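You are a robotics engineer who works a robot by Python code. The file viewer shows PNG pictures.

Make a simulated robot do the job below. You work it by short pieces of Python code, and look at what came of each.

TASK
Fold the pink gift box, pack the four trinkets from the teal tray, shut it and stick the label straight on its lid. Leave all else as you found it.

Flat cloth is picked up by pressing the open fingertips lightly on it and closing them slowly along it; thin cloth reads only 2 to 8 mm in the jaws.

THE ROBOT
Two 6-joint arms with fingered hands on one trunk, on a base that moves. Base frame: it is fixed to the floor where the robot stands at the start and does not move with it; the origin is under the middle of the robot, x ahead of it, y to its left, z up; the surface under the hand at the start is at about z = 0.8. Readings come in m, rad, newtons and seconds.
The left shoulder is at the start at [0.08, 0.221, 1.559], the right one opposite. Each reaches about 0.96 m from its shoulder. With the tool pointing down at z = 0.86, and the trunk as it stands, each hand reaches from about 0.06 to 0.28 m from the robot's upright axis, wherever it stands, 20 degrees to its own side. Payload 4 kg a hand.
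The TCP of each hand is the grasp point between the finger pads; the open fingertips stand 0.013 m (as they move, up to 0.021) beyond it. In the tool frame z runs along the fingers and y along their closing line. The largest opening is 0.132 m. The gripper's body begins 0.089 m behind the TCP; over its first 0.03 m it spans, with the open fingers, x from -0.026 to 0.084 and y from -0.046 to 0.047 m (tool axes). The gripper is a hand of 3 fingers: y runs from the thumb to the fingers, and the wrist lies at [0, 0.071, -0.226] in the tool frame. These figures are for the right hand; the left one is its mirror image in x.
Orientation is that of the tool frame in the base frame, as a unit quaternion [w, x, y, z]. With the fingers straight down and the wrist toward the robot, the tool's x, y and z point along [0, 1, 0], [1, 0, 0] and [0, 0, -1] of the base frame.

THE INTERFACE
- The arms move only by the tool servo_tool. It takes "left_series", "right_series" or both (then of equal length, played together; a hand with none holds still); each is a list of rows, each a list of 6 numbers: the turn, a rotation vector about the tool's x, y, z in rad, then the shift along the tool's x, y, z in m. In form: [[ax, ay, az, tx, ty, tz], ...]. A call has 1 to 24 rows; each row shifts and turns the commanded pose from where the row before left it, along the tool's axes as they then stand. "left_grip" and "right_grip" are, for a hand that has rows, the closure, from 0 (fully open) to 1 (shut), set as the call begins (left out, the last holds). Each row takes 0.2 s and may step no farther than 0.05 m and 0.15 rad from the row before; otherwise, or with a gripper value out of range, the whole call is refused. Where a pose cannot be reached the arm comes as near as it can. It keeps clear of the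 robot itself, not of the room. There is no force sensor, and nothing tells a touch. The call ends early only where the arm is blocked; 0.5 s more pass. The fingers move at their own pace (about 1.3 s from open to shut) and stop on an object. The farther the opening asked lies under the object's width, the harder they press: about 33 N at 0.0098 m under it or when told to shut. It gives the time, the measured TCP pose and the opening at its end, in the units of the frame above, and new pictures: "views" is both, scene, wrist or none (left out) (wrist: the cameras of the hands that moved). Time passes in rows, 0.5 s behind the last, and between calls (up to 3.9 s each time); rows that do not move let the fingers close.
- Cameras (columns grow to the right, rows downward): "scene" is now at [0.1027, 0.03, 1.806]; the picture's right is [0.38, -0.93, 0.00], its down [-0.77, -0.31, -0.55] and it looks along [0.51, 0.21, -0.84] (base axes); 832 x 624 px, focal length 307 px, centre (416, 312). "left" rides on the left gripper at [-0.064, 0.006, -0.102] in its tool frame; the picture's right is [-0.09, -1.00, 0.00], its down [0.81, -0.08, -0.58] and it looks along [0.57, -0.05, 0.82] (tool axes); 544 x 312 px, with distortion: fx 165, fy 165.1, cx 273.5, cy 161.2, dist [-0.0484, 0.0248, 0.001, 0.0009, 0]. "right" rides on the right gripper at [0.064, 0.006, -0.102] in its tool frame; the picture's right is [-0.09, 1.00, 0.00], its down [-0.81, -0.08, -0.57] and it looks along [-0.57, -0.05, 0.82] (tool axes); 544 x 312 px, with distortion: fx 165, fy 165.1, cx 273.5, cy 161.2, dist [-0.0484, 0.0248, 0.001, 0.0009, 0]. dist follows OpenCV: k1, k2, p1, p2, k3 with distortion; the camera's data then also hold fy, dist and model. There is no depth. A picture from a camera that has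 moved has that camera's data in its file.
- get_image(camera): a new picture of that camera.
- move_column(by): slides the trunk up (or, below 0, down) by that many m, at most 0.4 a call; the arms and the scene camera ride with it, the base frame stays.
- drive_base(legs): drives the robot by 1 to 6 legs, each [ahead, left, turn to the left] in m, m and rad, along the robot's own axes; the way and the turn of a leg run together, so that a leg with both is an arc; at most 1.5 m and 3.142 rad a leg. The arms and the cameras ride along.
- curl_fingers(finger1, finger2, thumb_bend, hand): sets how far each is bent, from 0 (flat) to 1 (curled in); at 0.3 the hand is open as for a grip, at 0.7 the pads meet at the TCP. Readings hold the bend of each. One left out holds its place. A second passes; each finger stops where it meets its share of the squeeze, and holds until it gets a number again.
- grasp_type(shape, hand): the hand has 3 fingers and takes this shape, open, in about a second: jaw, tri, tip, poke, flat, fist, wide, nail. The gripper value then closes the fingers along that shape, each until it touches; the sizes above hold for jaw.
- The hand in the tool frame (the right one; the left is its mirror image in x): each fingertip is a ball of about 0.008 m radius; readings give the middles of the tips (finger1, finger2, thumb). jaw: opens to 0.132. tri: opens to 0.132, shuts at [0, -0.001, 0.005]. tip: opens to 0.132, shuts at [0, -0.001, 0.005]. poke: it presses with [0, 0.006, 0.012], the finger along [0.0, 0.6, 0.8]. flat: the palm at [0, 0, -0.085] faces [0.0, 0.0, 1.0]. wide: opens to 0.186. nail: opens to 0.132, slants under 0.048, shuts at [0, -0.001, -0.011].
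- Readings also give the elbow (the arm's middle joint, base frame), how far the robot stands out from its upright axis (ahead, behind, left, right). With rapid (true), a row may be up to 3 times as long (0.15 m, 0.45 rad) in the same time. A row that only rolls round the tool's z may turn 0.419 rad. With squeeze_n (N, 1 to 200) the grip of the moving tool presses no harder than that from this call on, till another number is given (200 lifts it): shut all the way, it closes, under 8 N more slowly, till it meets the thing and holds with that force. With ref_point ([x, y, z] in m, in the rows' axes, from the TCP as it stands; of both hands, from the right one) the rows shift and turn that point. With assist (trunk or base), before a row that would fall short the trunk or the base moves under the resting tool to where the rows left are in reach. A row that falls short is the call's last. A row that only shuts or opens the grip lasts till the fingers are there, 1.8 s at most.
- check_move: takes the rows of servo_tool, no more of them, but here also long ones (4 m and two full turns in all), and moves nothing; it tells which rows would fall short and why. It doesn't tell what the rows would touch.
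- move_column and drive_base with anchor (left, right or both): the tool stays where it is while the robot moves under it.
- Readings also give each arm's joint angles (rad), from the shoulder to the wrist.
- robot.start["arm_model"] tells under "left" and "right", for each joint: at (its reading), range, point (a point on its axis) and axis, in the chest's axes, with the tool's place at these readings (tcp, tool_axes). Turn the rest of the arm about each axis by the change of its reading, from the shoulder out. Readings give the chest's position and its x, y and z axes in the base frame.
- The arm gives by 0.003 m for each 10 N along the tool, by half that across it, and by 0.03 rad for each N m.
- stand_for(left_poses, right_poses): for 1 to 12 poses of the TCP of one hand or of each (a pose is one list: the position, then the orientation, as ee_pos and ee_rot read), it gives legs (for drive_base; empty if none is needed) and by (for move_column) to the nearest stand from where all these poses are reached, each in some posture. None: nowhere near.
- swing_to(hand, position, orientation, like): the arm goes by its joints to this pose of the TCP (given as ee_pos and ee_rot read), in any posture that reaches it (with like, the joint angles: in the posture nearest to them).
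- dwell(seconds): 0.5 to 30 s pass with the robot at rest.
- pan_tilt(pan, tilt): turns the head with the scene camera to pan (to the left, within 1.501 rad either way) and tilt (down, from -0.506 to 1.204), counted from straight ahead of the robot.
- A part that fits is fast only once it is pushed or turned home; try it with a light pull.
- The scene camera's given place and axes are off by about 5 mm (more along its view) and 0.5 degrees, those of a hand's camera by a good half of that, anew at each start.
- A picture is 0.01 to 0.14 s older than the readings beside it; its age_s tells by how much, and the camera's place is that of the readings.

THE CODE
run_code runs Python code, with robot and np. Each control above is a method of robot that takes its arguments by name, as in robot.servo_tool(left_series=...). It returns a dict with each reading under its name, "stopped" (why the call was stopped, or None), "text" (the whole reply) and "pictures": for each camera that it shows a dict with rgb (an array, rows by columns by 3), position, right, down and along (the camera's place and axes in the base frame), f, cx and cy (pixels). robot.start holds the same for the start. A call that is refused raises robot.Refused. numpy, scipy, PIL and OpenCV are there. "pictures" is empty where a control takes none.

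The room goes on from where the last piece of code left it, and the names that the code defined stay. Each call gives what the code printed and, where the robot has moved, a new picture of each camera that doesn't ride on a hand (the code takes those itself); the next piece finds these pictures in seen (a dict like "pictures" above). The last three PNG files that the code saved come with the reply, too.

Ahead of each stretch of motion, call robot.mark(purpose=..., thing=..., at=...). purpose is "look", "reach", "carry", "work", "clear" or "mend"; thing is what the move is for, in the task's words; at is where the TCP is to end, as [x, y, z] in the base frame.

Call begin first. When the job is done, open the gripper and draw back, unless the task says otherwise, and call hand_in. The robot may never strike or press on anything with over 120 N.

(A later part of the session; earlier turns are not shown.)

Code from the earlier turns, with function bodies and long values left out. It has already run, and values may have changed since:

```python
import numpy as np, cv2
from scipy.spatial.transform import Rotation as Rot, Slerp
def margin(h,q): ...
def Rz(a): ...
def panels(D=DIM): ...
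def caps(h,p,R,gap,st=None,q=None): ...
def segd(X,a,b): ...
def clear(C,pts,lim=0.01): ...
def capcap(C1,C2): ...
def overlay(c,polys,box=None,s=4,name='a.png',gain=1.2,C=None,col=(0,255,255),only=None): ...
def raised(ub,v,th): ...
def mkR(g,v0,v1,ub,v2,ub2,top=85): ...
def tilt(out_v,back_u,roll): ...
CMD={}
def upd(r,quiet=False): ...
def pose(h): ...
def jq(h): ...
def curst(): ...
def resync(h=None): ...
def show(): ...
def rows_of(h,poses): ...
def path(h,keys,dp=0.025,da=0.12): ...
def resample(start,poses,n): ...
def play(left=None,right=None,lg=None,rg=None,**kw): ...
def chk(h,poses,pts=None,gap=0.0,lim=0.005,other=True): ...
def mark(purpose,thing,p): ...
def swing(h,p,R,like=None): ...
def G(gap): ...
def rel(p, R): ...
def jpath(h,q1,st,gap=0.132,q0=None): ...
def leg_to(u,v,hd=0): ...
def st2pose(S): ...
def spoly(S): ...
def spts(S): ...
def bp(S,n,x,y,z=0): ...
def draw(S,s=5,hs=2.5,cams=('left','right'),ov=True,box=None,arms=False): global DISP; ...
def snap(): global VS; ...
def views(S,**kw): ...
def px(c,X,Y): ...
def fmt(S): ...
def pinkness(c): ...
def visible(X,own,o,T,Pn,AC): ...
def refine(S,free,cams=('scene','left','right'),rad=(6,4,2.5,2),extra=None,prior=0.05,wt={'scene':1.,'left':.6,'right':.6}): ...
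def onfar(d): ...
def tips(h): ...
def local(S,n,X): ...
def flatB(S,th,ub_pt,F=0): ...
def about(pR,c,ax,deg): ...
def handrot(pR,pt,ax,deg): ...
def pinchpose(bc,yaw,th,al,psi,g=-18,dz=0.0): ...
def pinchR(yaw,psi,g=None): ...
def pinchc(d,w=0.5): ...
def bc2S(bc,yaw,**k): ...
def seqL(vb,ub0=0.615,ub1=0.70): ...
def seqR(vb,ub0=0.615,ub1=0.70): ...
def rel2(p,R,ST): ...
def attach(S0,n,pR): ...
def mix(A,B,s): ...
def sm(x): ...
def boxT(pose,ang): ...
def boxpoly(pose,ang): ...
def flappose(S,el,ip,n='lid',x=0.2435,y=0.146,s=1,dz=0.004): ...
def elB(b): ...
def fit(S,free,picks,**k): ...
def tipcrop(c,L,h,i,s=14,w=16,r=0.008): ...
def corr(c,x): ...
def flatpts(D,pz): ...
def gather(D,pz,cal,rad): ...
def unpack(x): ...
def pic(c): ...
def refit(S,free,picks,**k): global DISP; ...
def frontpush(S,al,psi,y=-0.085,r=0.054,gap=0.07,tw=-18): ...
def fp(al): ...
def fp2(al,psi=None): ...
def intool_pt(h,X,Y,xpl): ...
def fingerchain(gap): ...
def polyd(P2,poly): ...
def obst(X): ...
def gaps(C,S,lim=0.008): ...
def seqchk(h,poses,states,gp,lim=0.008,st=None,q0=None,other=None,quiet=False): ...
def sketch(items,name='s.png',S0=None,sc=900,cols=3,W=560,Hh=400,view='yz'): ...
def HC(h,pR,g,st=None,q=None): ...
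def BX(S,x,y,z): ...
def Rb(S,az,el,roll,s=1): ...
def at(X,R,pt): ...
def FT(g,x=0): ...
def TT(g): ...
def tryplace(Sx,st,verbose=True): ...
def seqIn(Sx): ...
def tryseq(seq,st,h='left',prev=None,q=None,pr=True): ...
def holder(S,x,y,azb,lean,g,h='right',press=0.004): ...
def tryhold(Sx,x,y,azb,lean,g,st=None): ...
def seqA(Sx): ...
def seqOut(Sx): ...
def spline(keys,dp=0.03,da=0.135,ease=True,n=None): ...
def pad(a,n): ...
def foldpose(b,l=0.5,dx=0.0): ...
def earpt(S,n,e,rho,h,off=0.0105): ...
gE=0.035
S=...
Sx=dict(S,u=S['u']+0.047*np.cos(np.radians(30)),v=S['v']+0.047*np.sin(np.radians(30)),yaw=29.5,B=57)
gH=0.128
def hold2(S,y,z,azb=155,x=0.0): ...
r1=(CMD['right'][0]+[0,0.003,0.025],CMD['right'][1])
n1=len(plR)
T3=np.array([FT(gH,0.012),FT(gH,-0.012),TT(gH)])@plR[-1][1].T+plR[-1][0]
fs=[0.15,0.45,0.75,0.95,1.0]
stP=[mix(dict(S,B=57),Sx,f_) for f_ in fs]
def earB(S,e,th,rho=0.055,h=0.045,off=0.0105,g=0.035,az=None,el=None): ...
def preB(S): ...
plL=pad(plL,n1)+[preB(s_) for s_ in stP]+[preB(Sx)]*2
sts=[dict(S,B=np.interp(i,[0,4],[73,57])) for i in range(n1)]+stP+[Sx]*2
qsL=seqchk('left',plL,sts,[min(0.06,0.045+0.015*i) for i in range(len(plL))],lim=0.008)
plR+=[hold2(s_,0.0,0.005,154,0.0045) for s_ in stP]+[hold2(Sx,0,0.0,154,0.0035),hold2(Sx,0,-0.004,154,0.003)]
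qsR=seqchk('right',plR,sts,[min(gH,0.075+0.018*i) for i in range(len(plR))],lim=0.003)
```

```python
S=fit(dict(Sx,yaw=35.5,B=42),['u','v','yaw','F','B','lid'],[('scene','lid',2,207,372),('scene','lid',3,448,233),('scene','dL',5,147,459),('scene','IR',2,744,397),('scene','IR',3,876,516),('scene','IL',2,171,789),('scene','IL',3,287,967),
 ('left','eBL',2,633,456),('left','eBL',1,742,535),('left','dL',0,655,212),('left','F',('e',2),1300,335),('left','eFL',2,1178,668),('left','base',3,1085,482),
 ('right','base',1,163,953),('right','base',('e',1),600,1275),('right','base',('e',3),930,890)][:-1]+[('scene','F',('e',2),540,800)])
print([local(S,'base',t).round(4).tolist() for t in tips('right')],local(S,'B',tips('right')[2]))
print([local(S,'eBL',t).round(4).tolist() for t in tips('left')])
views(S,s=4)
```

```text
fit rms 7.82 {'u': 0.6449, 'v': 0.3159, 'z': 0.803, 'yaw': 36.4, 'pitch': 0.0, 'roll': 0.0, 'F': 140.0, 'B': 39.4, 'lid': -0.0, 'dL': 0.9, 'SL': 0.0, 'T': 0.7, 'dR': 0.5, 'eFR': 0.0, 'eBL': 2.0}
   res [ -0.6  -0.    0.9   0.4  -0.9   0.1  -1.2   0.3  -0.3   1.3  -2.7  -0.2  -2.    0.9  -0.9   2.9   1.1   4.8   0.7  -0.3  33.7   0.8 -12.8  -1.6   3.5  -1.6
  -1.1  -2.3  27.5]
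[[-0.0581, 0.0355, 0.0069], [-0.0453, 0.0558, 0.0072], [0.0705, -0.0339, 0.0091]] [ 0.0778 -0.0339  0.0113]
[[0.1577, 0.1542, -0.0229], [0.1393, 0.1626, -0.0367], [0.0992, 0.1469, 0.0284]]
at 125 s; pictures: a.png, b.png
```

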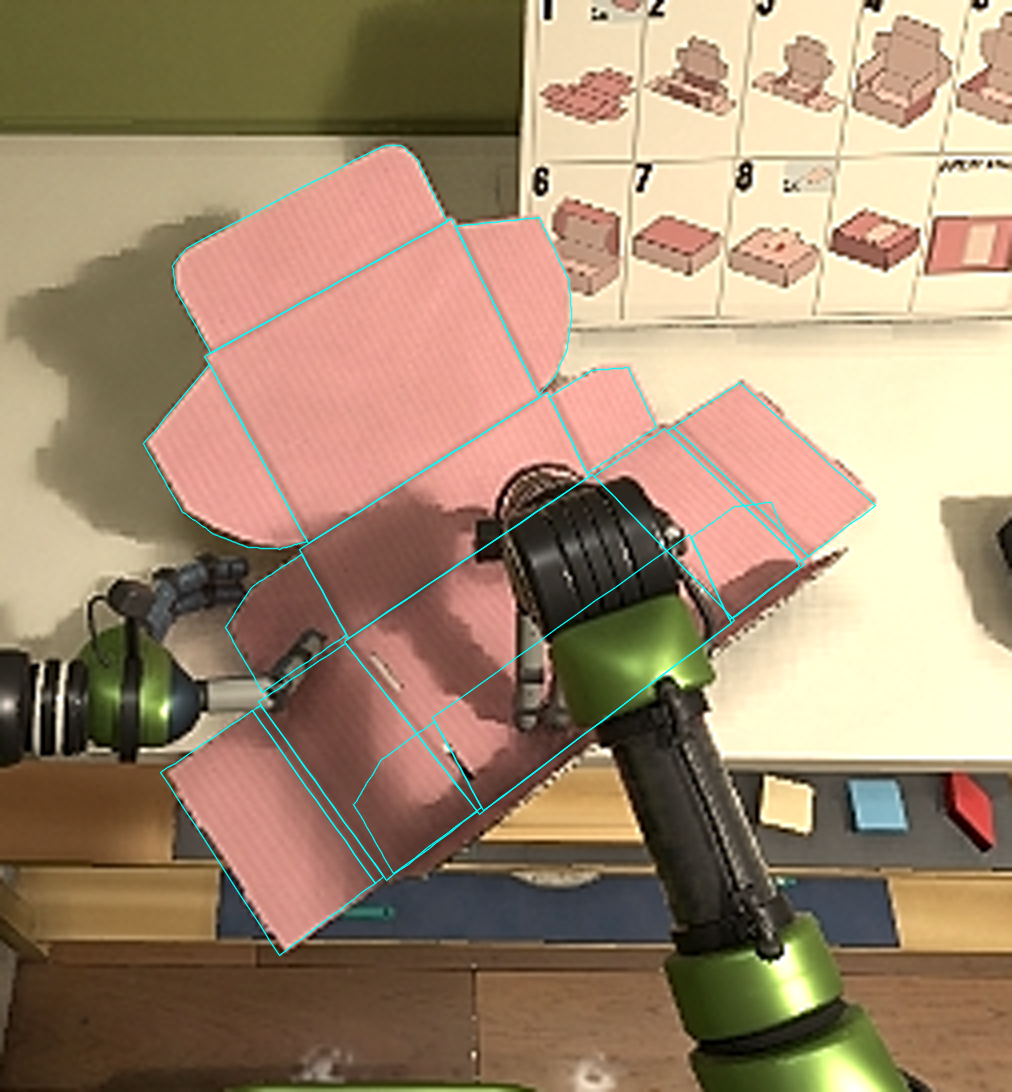

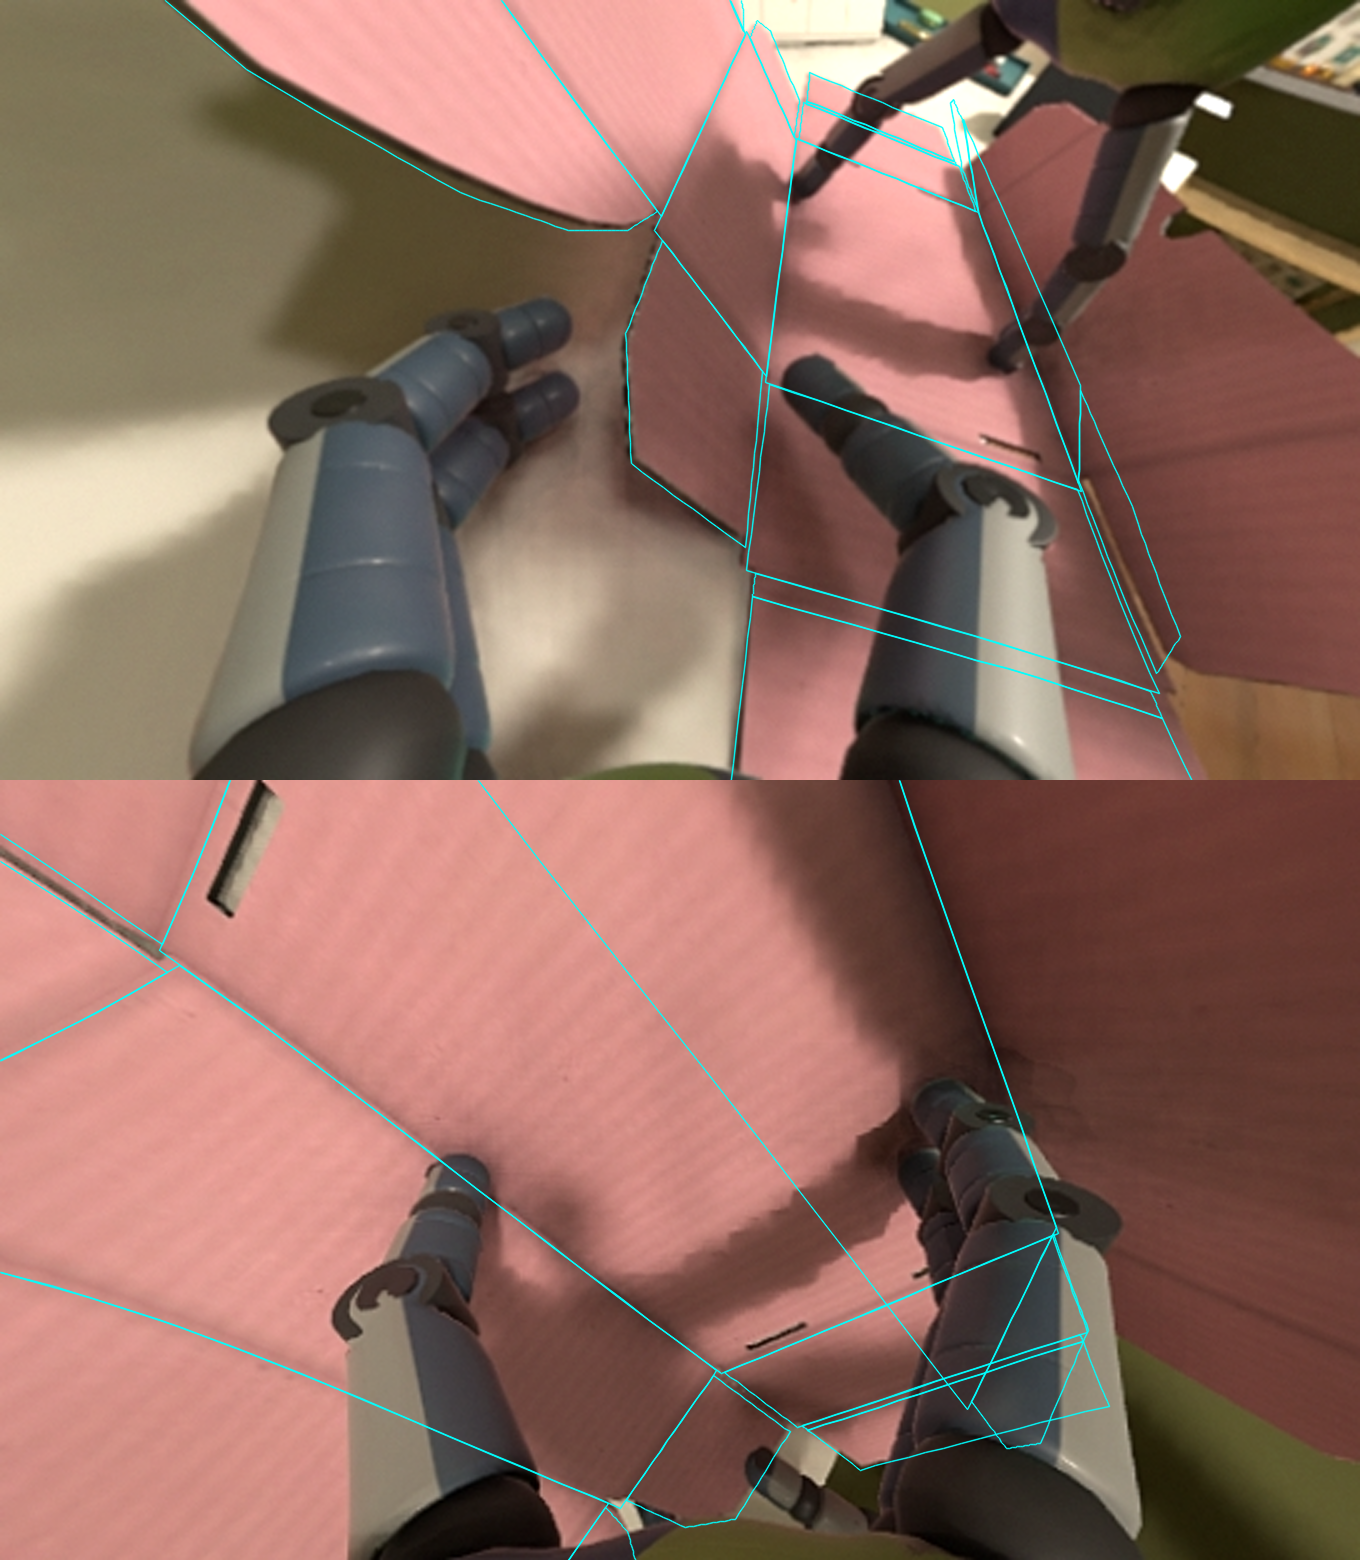

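```python
S.update(F=73.5,lid=0,B=42)
Q=Rz(S['yaw']);pH=(CMD['right'][0]+Q@np.array([-0.009,0.002,0]),CMD['right'][1])
plR=[(CMD['right'][0]+Q@np.array([-0.003,0.001,0.003]),pH[1]),(pH[0]+[0,0,0.003],pH[1]),pH]
es=[0,0,0,0,3,16,32,48];ths=[44,54,66,78,87,90,90,89];hs=[0.066,0.06,0.053,0.047,0.043,0.042,0.042,0.042]
push1=[earB(S,e,t,rho=0.055,h=h_,off=0.0105 if i else 0.014,g=0.04) for i,(e,t,h_) in enumerate(zip(es,ths,hs))];sts=[dict(S,B=t,eBL=e) for e,t in zip(es,ths)]
plR=pad(plR,len(push1))
qsL=seqchk('left',push1,sts,0.04,lim=0.006)
qsR=seqchk('right',plR,sts,gH,lim=0.006,other=[caps('left',*P_,0.04,curst(),q) for P_,q in zip(push1,qsL)])
print([round(np.linalg.norm(a[0]-b[0]),4) for a,b in zip([CMD['left']]+push1,push1)],[round(Rot.from_matrix(a[1].T@b[1]).magnitude(),3) for a,b in zip([CMD['left']]+push1,push1)])
mark('work','left back ear of the gift box',push1[-1][0])
play(left=push1,right=plR,lg=G(0.04))
snap();views(sts[-1],s=4)
```

```text
left 8 rows; ikerr 0.0000 margin [1.67 0.73 0.71 1.47 0.44 2.76] max step 0.05 other (9,) q end [-0.   -0.42  1.86  1.3  -1.46  0.22]
    ('f12', 'eBL') rows 0-7 min -0.5 mm at 3
    ('f11', 'eBL') rows 2-3 min 4.0 mm at 2
    ('f22', 'eBL') rows 2-7 min -4.9 mm at 4
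right 8 rows; ikerr 0.0000 margin [1.54 1.05 0.65 2.67 0.86 0.15] max step 0.02 other (np.float64(0.087), 'f21', 'th2', 7) q end [-0.32 -0.1   1.91 -0.19 -1.14 -2.86]
    ('f12', 'base') rows 0-7 min -4.9 mm at 2
    ('f12', 'table') rows 0-7 min -2.9 mm at 2
    ('f22', 'base') rows 0-7 min -4.9 mm at 2
    ('f22', 'table') rows 0-7 min -2.9 mm at 2
    ('th2', 'base') rows 0-7 min -4.9 mm at 2
    ('th2', 'B') rows 0-0 min 4.8 mm at 0
    ('th2', 'table') rows 0-7 min -2.9 mm at 2
    ('f12', 'F') rows 1-7 min 2.2 mm at 2
[np.float64(0.0177), np.float64(0.015), np.float64(0.0127), np.float64(0.0111), np.float64(0.0103), np.float64(0.0149), np.float64(0.0151), np.float64(0.014)] [0.121, 0.0, 0.0, 0.0, 0.01, 0.044, 0.055, 0.055]
left p [0.5562 0.4535 0.8375] err mm [-3.1 -2.5 -0.9] deg [-0.  -0.1 -0. ] gap 0.0392 q [-0.02 -0.44  1.87  1.3  -1.45  0.21]
right p [0.6394 0.3216 0.8138] err mm [-0.2 -0.7  2.7] deg [ 0.   0.  -0.1] gap 0.1274 q [-0.32 -0.11  1.93 -0.18 -1.14 -2.86]
at 128 s; pictures: scene, a.png, b.png
```

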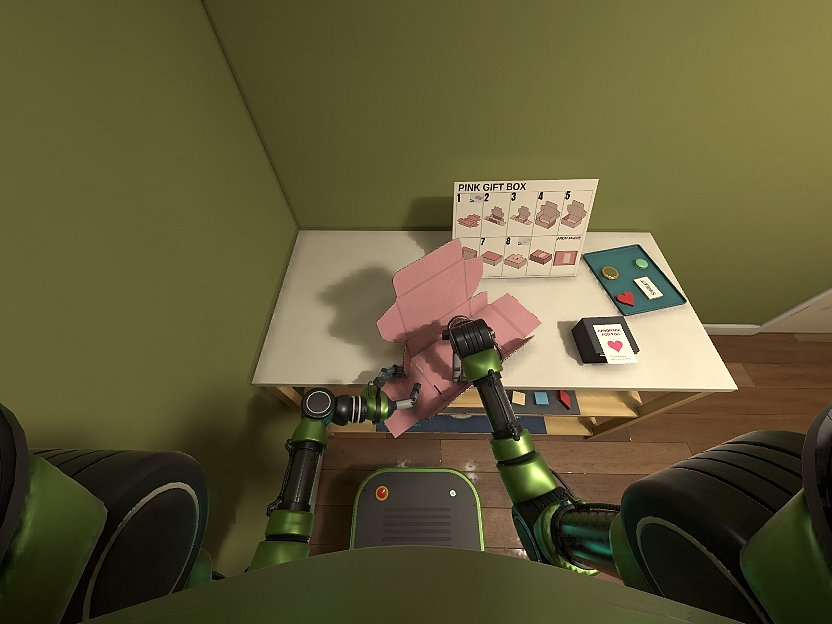

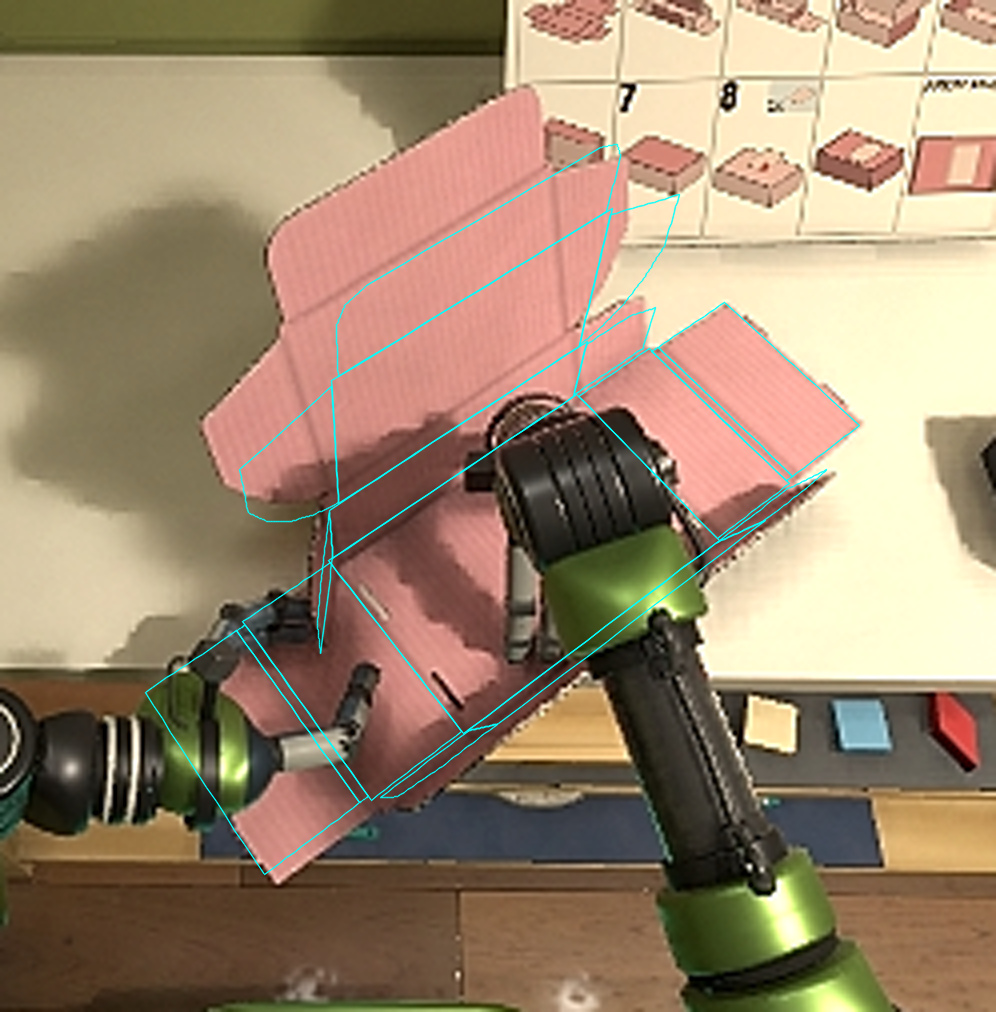

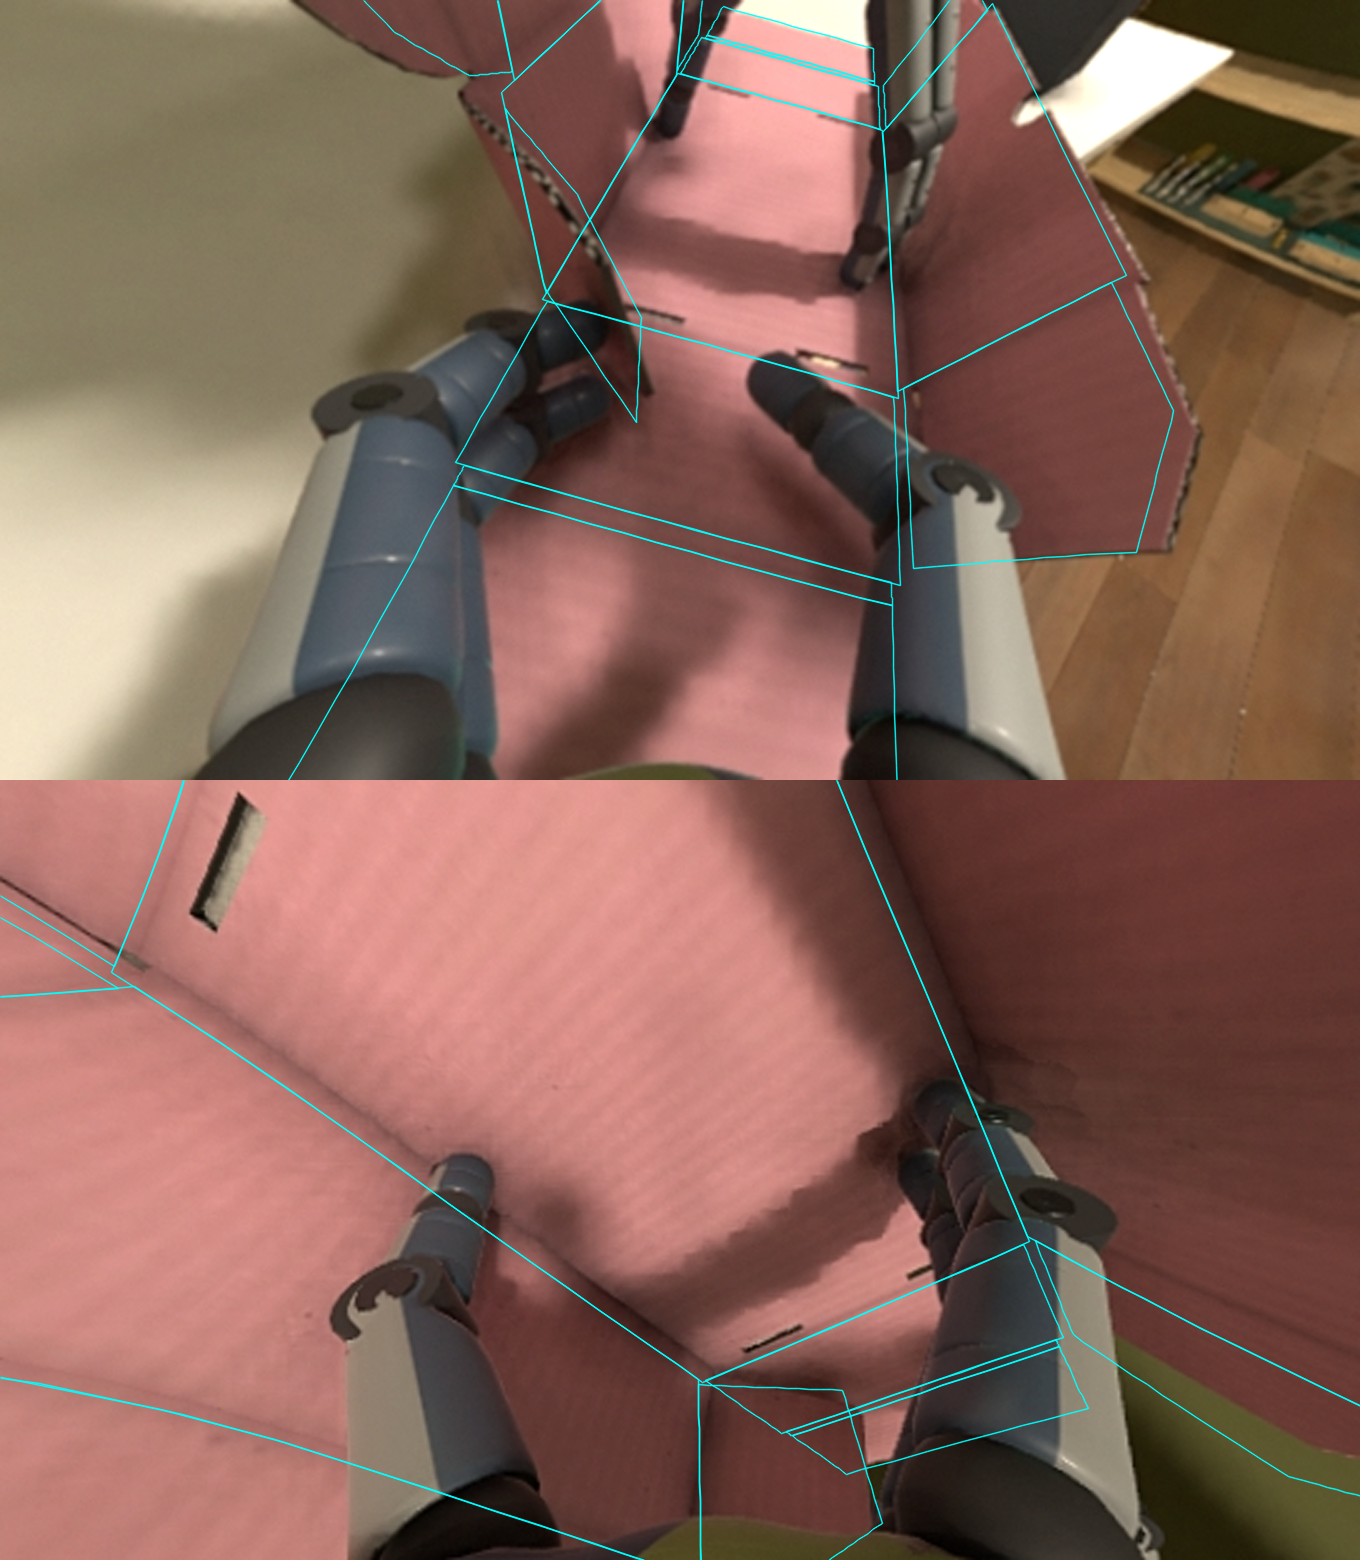

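```python
S=fit(dict(S,B=72,eBL=55,u=S['u']-0.003,v=S['v']-0.002),['u','v','yaw','F','B','eBL'],[('scene','lid',2,281,324),('scene','lid',3,547,165),('scene','dL',5,202,423),('scene','IR',2,724,302),('scene','IR',3,860,425),('scene','IL',3,277,886),
 ('left','eBL',2,602,262),('left','eBL',1,650,394),('left','eBL',4,468,105),('left','eFL',3,1196,430),('left','eFL',2,1170,550),('left','F',1+1,1146,281),
 ('right','base',1,146,966),('right','base',('e',1),600,1285),('scene','F',('e',2),540,710)])
print([local(S,'base',t).round(4).tolist() for t in tips('right')],local(S,'B',tips('right')[2]))
print([local(S,'eBL',t).round(4).tolist() for t in tips('left')])
views(S,s=4)
```

```text
fit rms 2.60 {'u': 0.642, 'v': 0.3131, 'z': 0.803, 'yaw': 37.1, 'pitch': 0.0, 'roll': 0.0, 'F': 71.8, 'B': 74.0, 'lid': 0.0, 'dL': 0.9, 'SL': 0.0, 'T': 0.7, 'dR': 0.5, 'eFR': 0.0, 'eBL': 49.5}
   res [ -0.8   1.    0.7  -0.1  -1.   -0.1   0.1   0.2   0.3  -0.1  -1.3  -0.8   0.2   0.2   0.7   2.6  -2.5   1.3   2.7  -6.2  -1.    1.8   0.7  -0.6 -11.6  -0.1
  -4.8   0.6]
[[-0.0636, 0.0382, 0.0061], [-0.0505, 0.0583, 0.0064], [0.0638, -0.0318, 0.0074]] [ 0.0806 -0.0318  0.0149]
[[0.1082, 0.1732, -0.0083], [0.0867, 0.18, -0.0163], [0.0859, 0.213, 0.0314]]
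at 128 s; pictures: a.png, b.png
```

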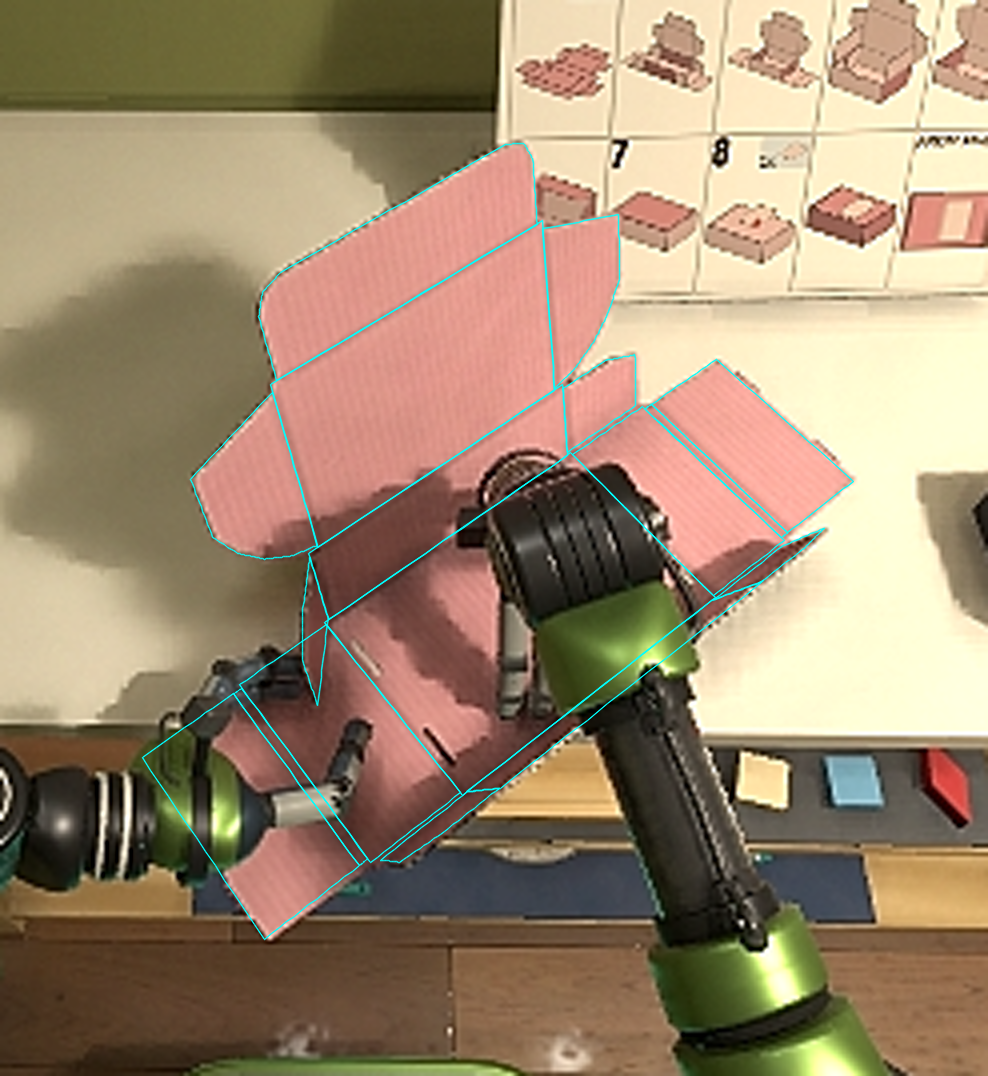

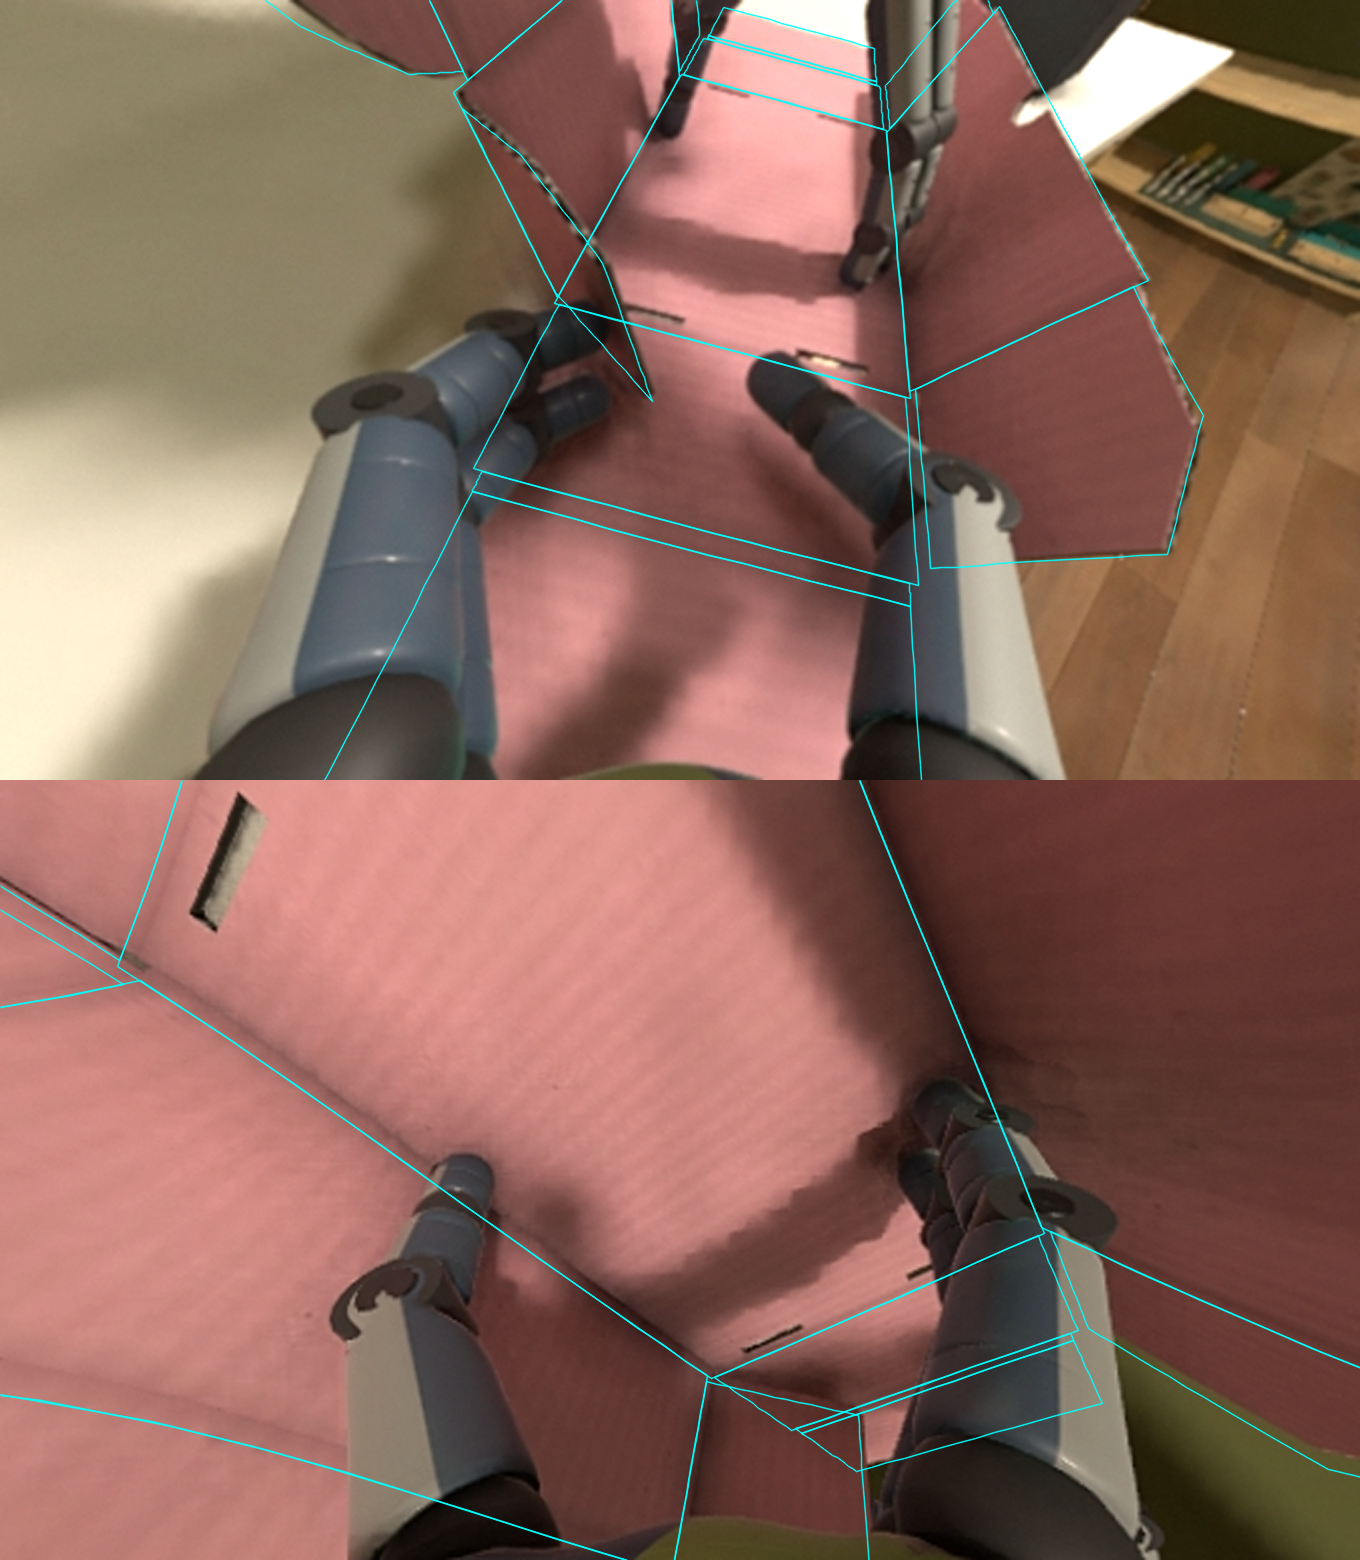

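```python
S.update(F=72.5)
g2=0.015
es=[62,78,94,108,120,130];ths=[75,75,75,74,73,72];hs=[0.033,0.035,0.037,0.038,0.038,0.038]
push2=[earB(S,e,t,rho=0.055,h=h_,off=0.0095,g=g_) for e,t,h_,g_ in zip(es,ths,hs,[0.033,0.02,g2,g2,g2,g2])];sts=[dict(S,B=t,eBL=e) for e,t in zip(es,ths)]
pH=(CMD['right'][0]+[0,0,-0.002],CMD['right'][1])
CRr=HC('right',pose('right'),gH)
qsL=seqchk('left',push2,sts,[0.033,0.02,g2,g2,g2,g2],lim=0.008,other=CRr)
print([round(np.linalg.norm(a[0]-b[0]),4) for a,b in zip([CMD['left']]+push2,push2)])
mark('work','left back ear of the gift box',push2[-1][0])
play(left=push2,right=[pH]*len(push2),lg=G(g2))
snap();views(sts[-1],s=4)
```

```text
left 6 rows; ikerr 0.0000 margin [1.68 0.74 0.7  1.59 0.56 2.64] max step 0.04 other (np.float64(0.046), 'th1', 'f20', 5) q end [-0.18 -0.26  1.79  1.24 -1.38  0.36]
    ('f12', 'eBL') rows 0-5 min -1.5 mm at 3
    ('th2', 'eBL') rows 1-2 min 6.2 mm at 2
    ('f22', 'eBL') rows 3-5 min 3.7 mm at 5
[np.float64(0.0095), np.float64(0.0124), np.float64(0.0146), np.float64(0.0138), np.float64(0.0119), np.float64(0.0101)]
left p [0.6036 0.4045 0.8471] err mm [-2.1 -0.2  1. ] deg [ 0.  -0.  -0.1] gap 0.016 q [-0.2  -0.28  1.8   1.24 -1.37  0.36]
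right p [0.6395 0.3215 0.8135] err mm [-0.1 -0.8  4.4] deg [ 0.   0.3 -0.1] gap 0.1274 q [-0.32 -0.11  1.93 -0.18 -1.14 -2.86]
at 130 s; pictures: scene, a.png, b.png
```

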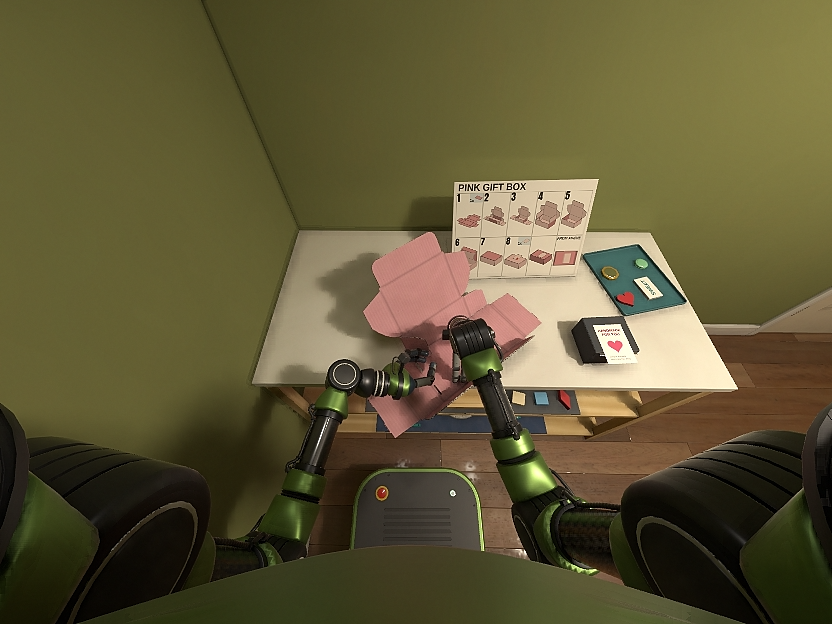

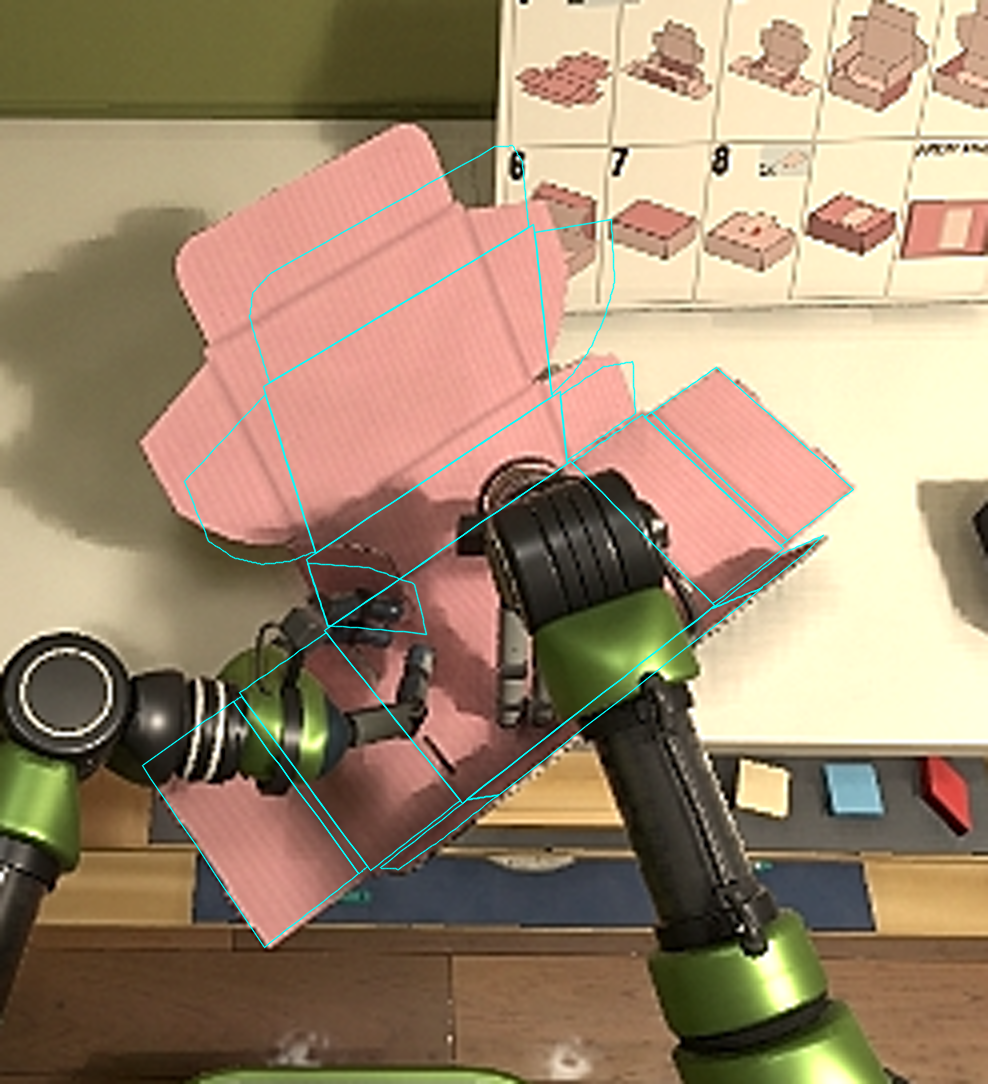

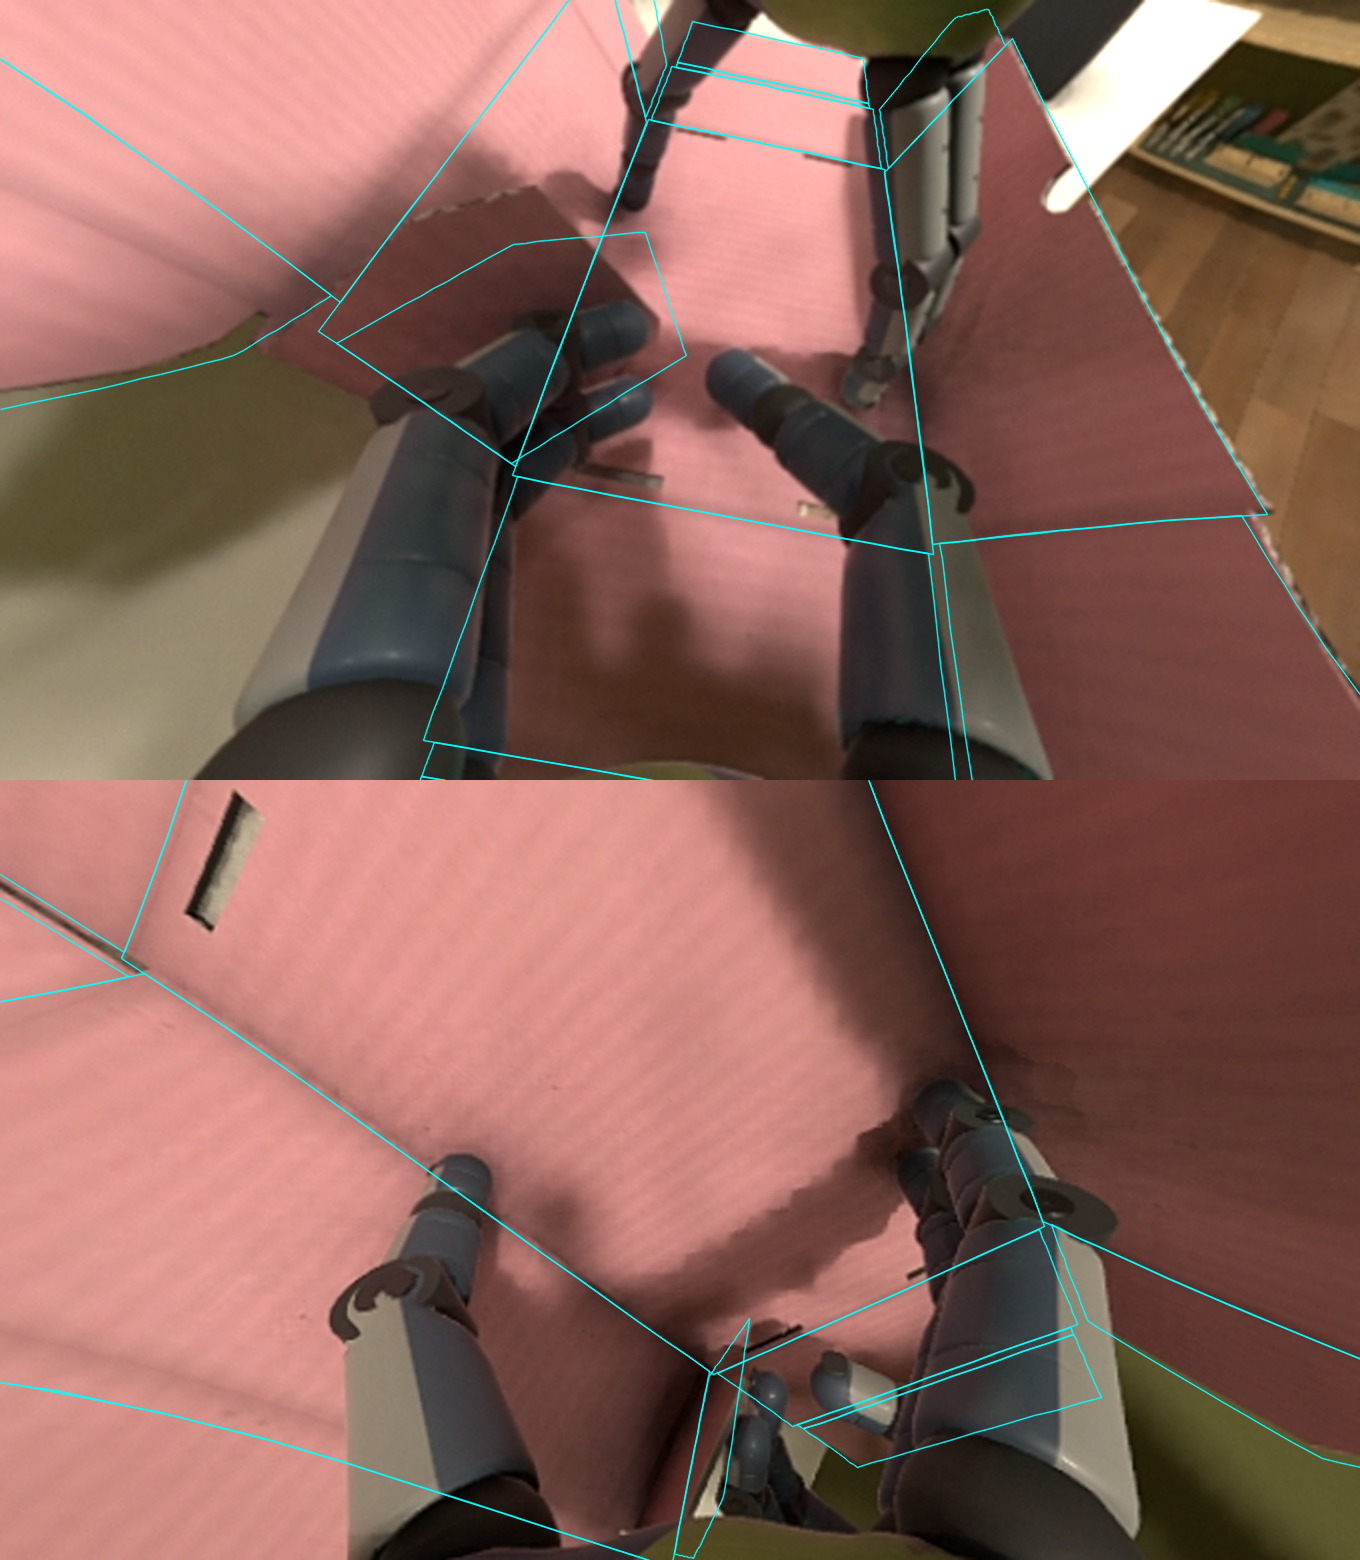

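```python
gF=0.024
def earF(S,e,th,rho=0.055,h=0.04,off=0.0100,g=gF,s=1,az=None,el=None,roll=None):
    R=Rb(S,np.interp(e,[0,90],[-4,-6]) if az is None else az,np.interp(e,[0,90],[26,30]) if el is None else el,np.interp(e,[0,60],[86,90]) if roll is None else roll,s)
    return at(earpt(dict(S,F=th),'eF'+('L' if s>0 else 'R'),e,rho,h,off),R,TT(g))
S.update(B=56,eBL=70)
Q=Rz(S['yaw']);p0_,R0_=CMD['left']
preF=earF(S,0,72.5,rho=0.055,h=0.044,off=0.02)
outF=(preF[0]+Q@np.array([0.008,0.04,0.004]),preF[1])
kL=[CMD['left'],(p0_+Q@np.array([-0.012,0.05,0.004]),R0_),(p0_+Q@np.array([-0.035,0.115,0.0]),Rb(S,2,26,89)),(outF[0]+Q@np.array([0.025,0.006,0]),outF[1]),outF,preF]
plL=spline(kL,dp=0.03)
sts=[dict(S,B=np.interp(i,[0,4],[50,56]),eBL=np.interp(i,[-1,2],[125,70])) for i in range(len(plL))]
qs=seqchk('left',plL,sts,gF,lim=0.012)
es=[0,2,14,30,48,66,84,98,107];ths=[75,82,85,85,83,80,76,73,71]
pushF=[earF(S,e,t,h=np.interp(e,[0,60],[0.042,0.038])) for e,t in zip(es,ths)];stsF=[dict(S,F=t,eFL=e) for e,t in zip(es,ths)]
qs=seqchk('left',pushF,stsF,gF,lim=0.01,q0=qs[-1],other=CRr)
it=[]
for i in (0,8):
    for v_ in('yz','xz','xy'): it.append((stsF[i],[caps('left',*pushF[i],gF,curst(),qs[i]),CRr],v_))
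sketch(it,sc=1100)
```

```text
left 9 rows; ikerr 0.0000 margin [1.6  0.56 0.55 1.62 0.24 2.65] max step 0.16 other (9,) q end [-0.27 -0.53  1.97  1.2  -1.45  0.17]
    ('f12', 'eBL') rows 0-2 min -3.8 mm at 0
    ('f22', 'eBL') rows 0-0 min 3.1 mm at 0
    ('f22', 'eFL') rows 7-8 min 8.6 mm at 7
    ('th2', 'eFL') rows 7-8 min 8.2 mm at 8
left 9 rows; ikerr 0.0000 margin [1.65 0.64 0.6  1.67 0.33 2.63] max step 0.06 other (np.float64(0.036), 'th2', 'f20', 8) q end [-0.2  -0.26  1.86  1.18 -1.61  0.38]
    ('th1', 'eFL') rows 0-1 min 6.6 mm at 0
    ('th2', 'eFL') rows 0-8 min -2.3 mm at 4
    ('f11', 'eBL') rows 6-7 min 7.8 mm at 6
    ('f12', 'eBL') rows 6-6 min 9.3 mm at 6
    ('f21', 'eBL') rows 6-8 min -2.9 mm at 7
    ('f22', 'eBL') rows 6-8 min -0.5 mm at 7
    ('f20', 'eBL') rows 8-8 min 4.3 mm at 8
at 130 s; pictures: s.png
```

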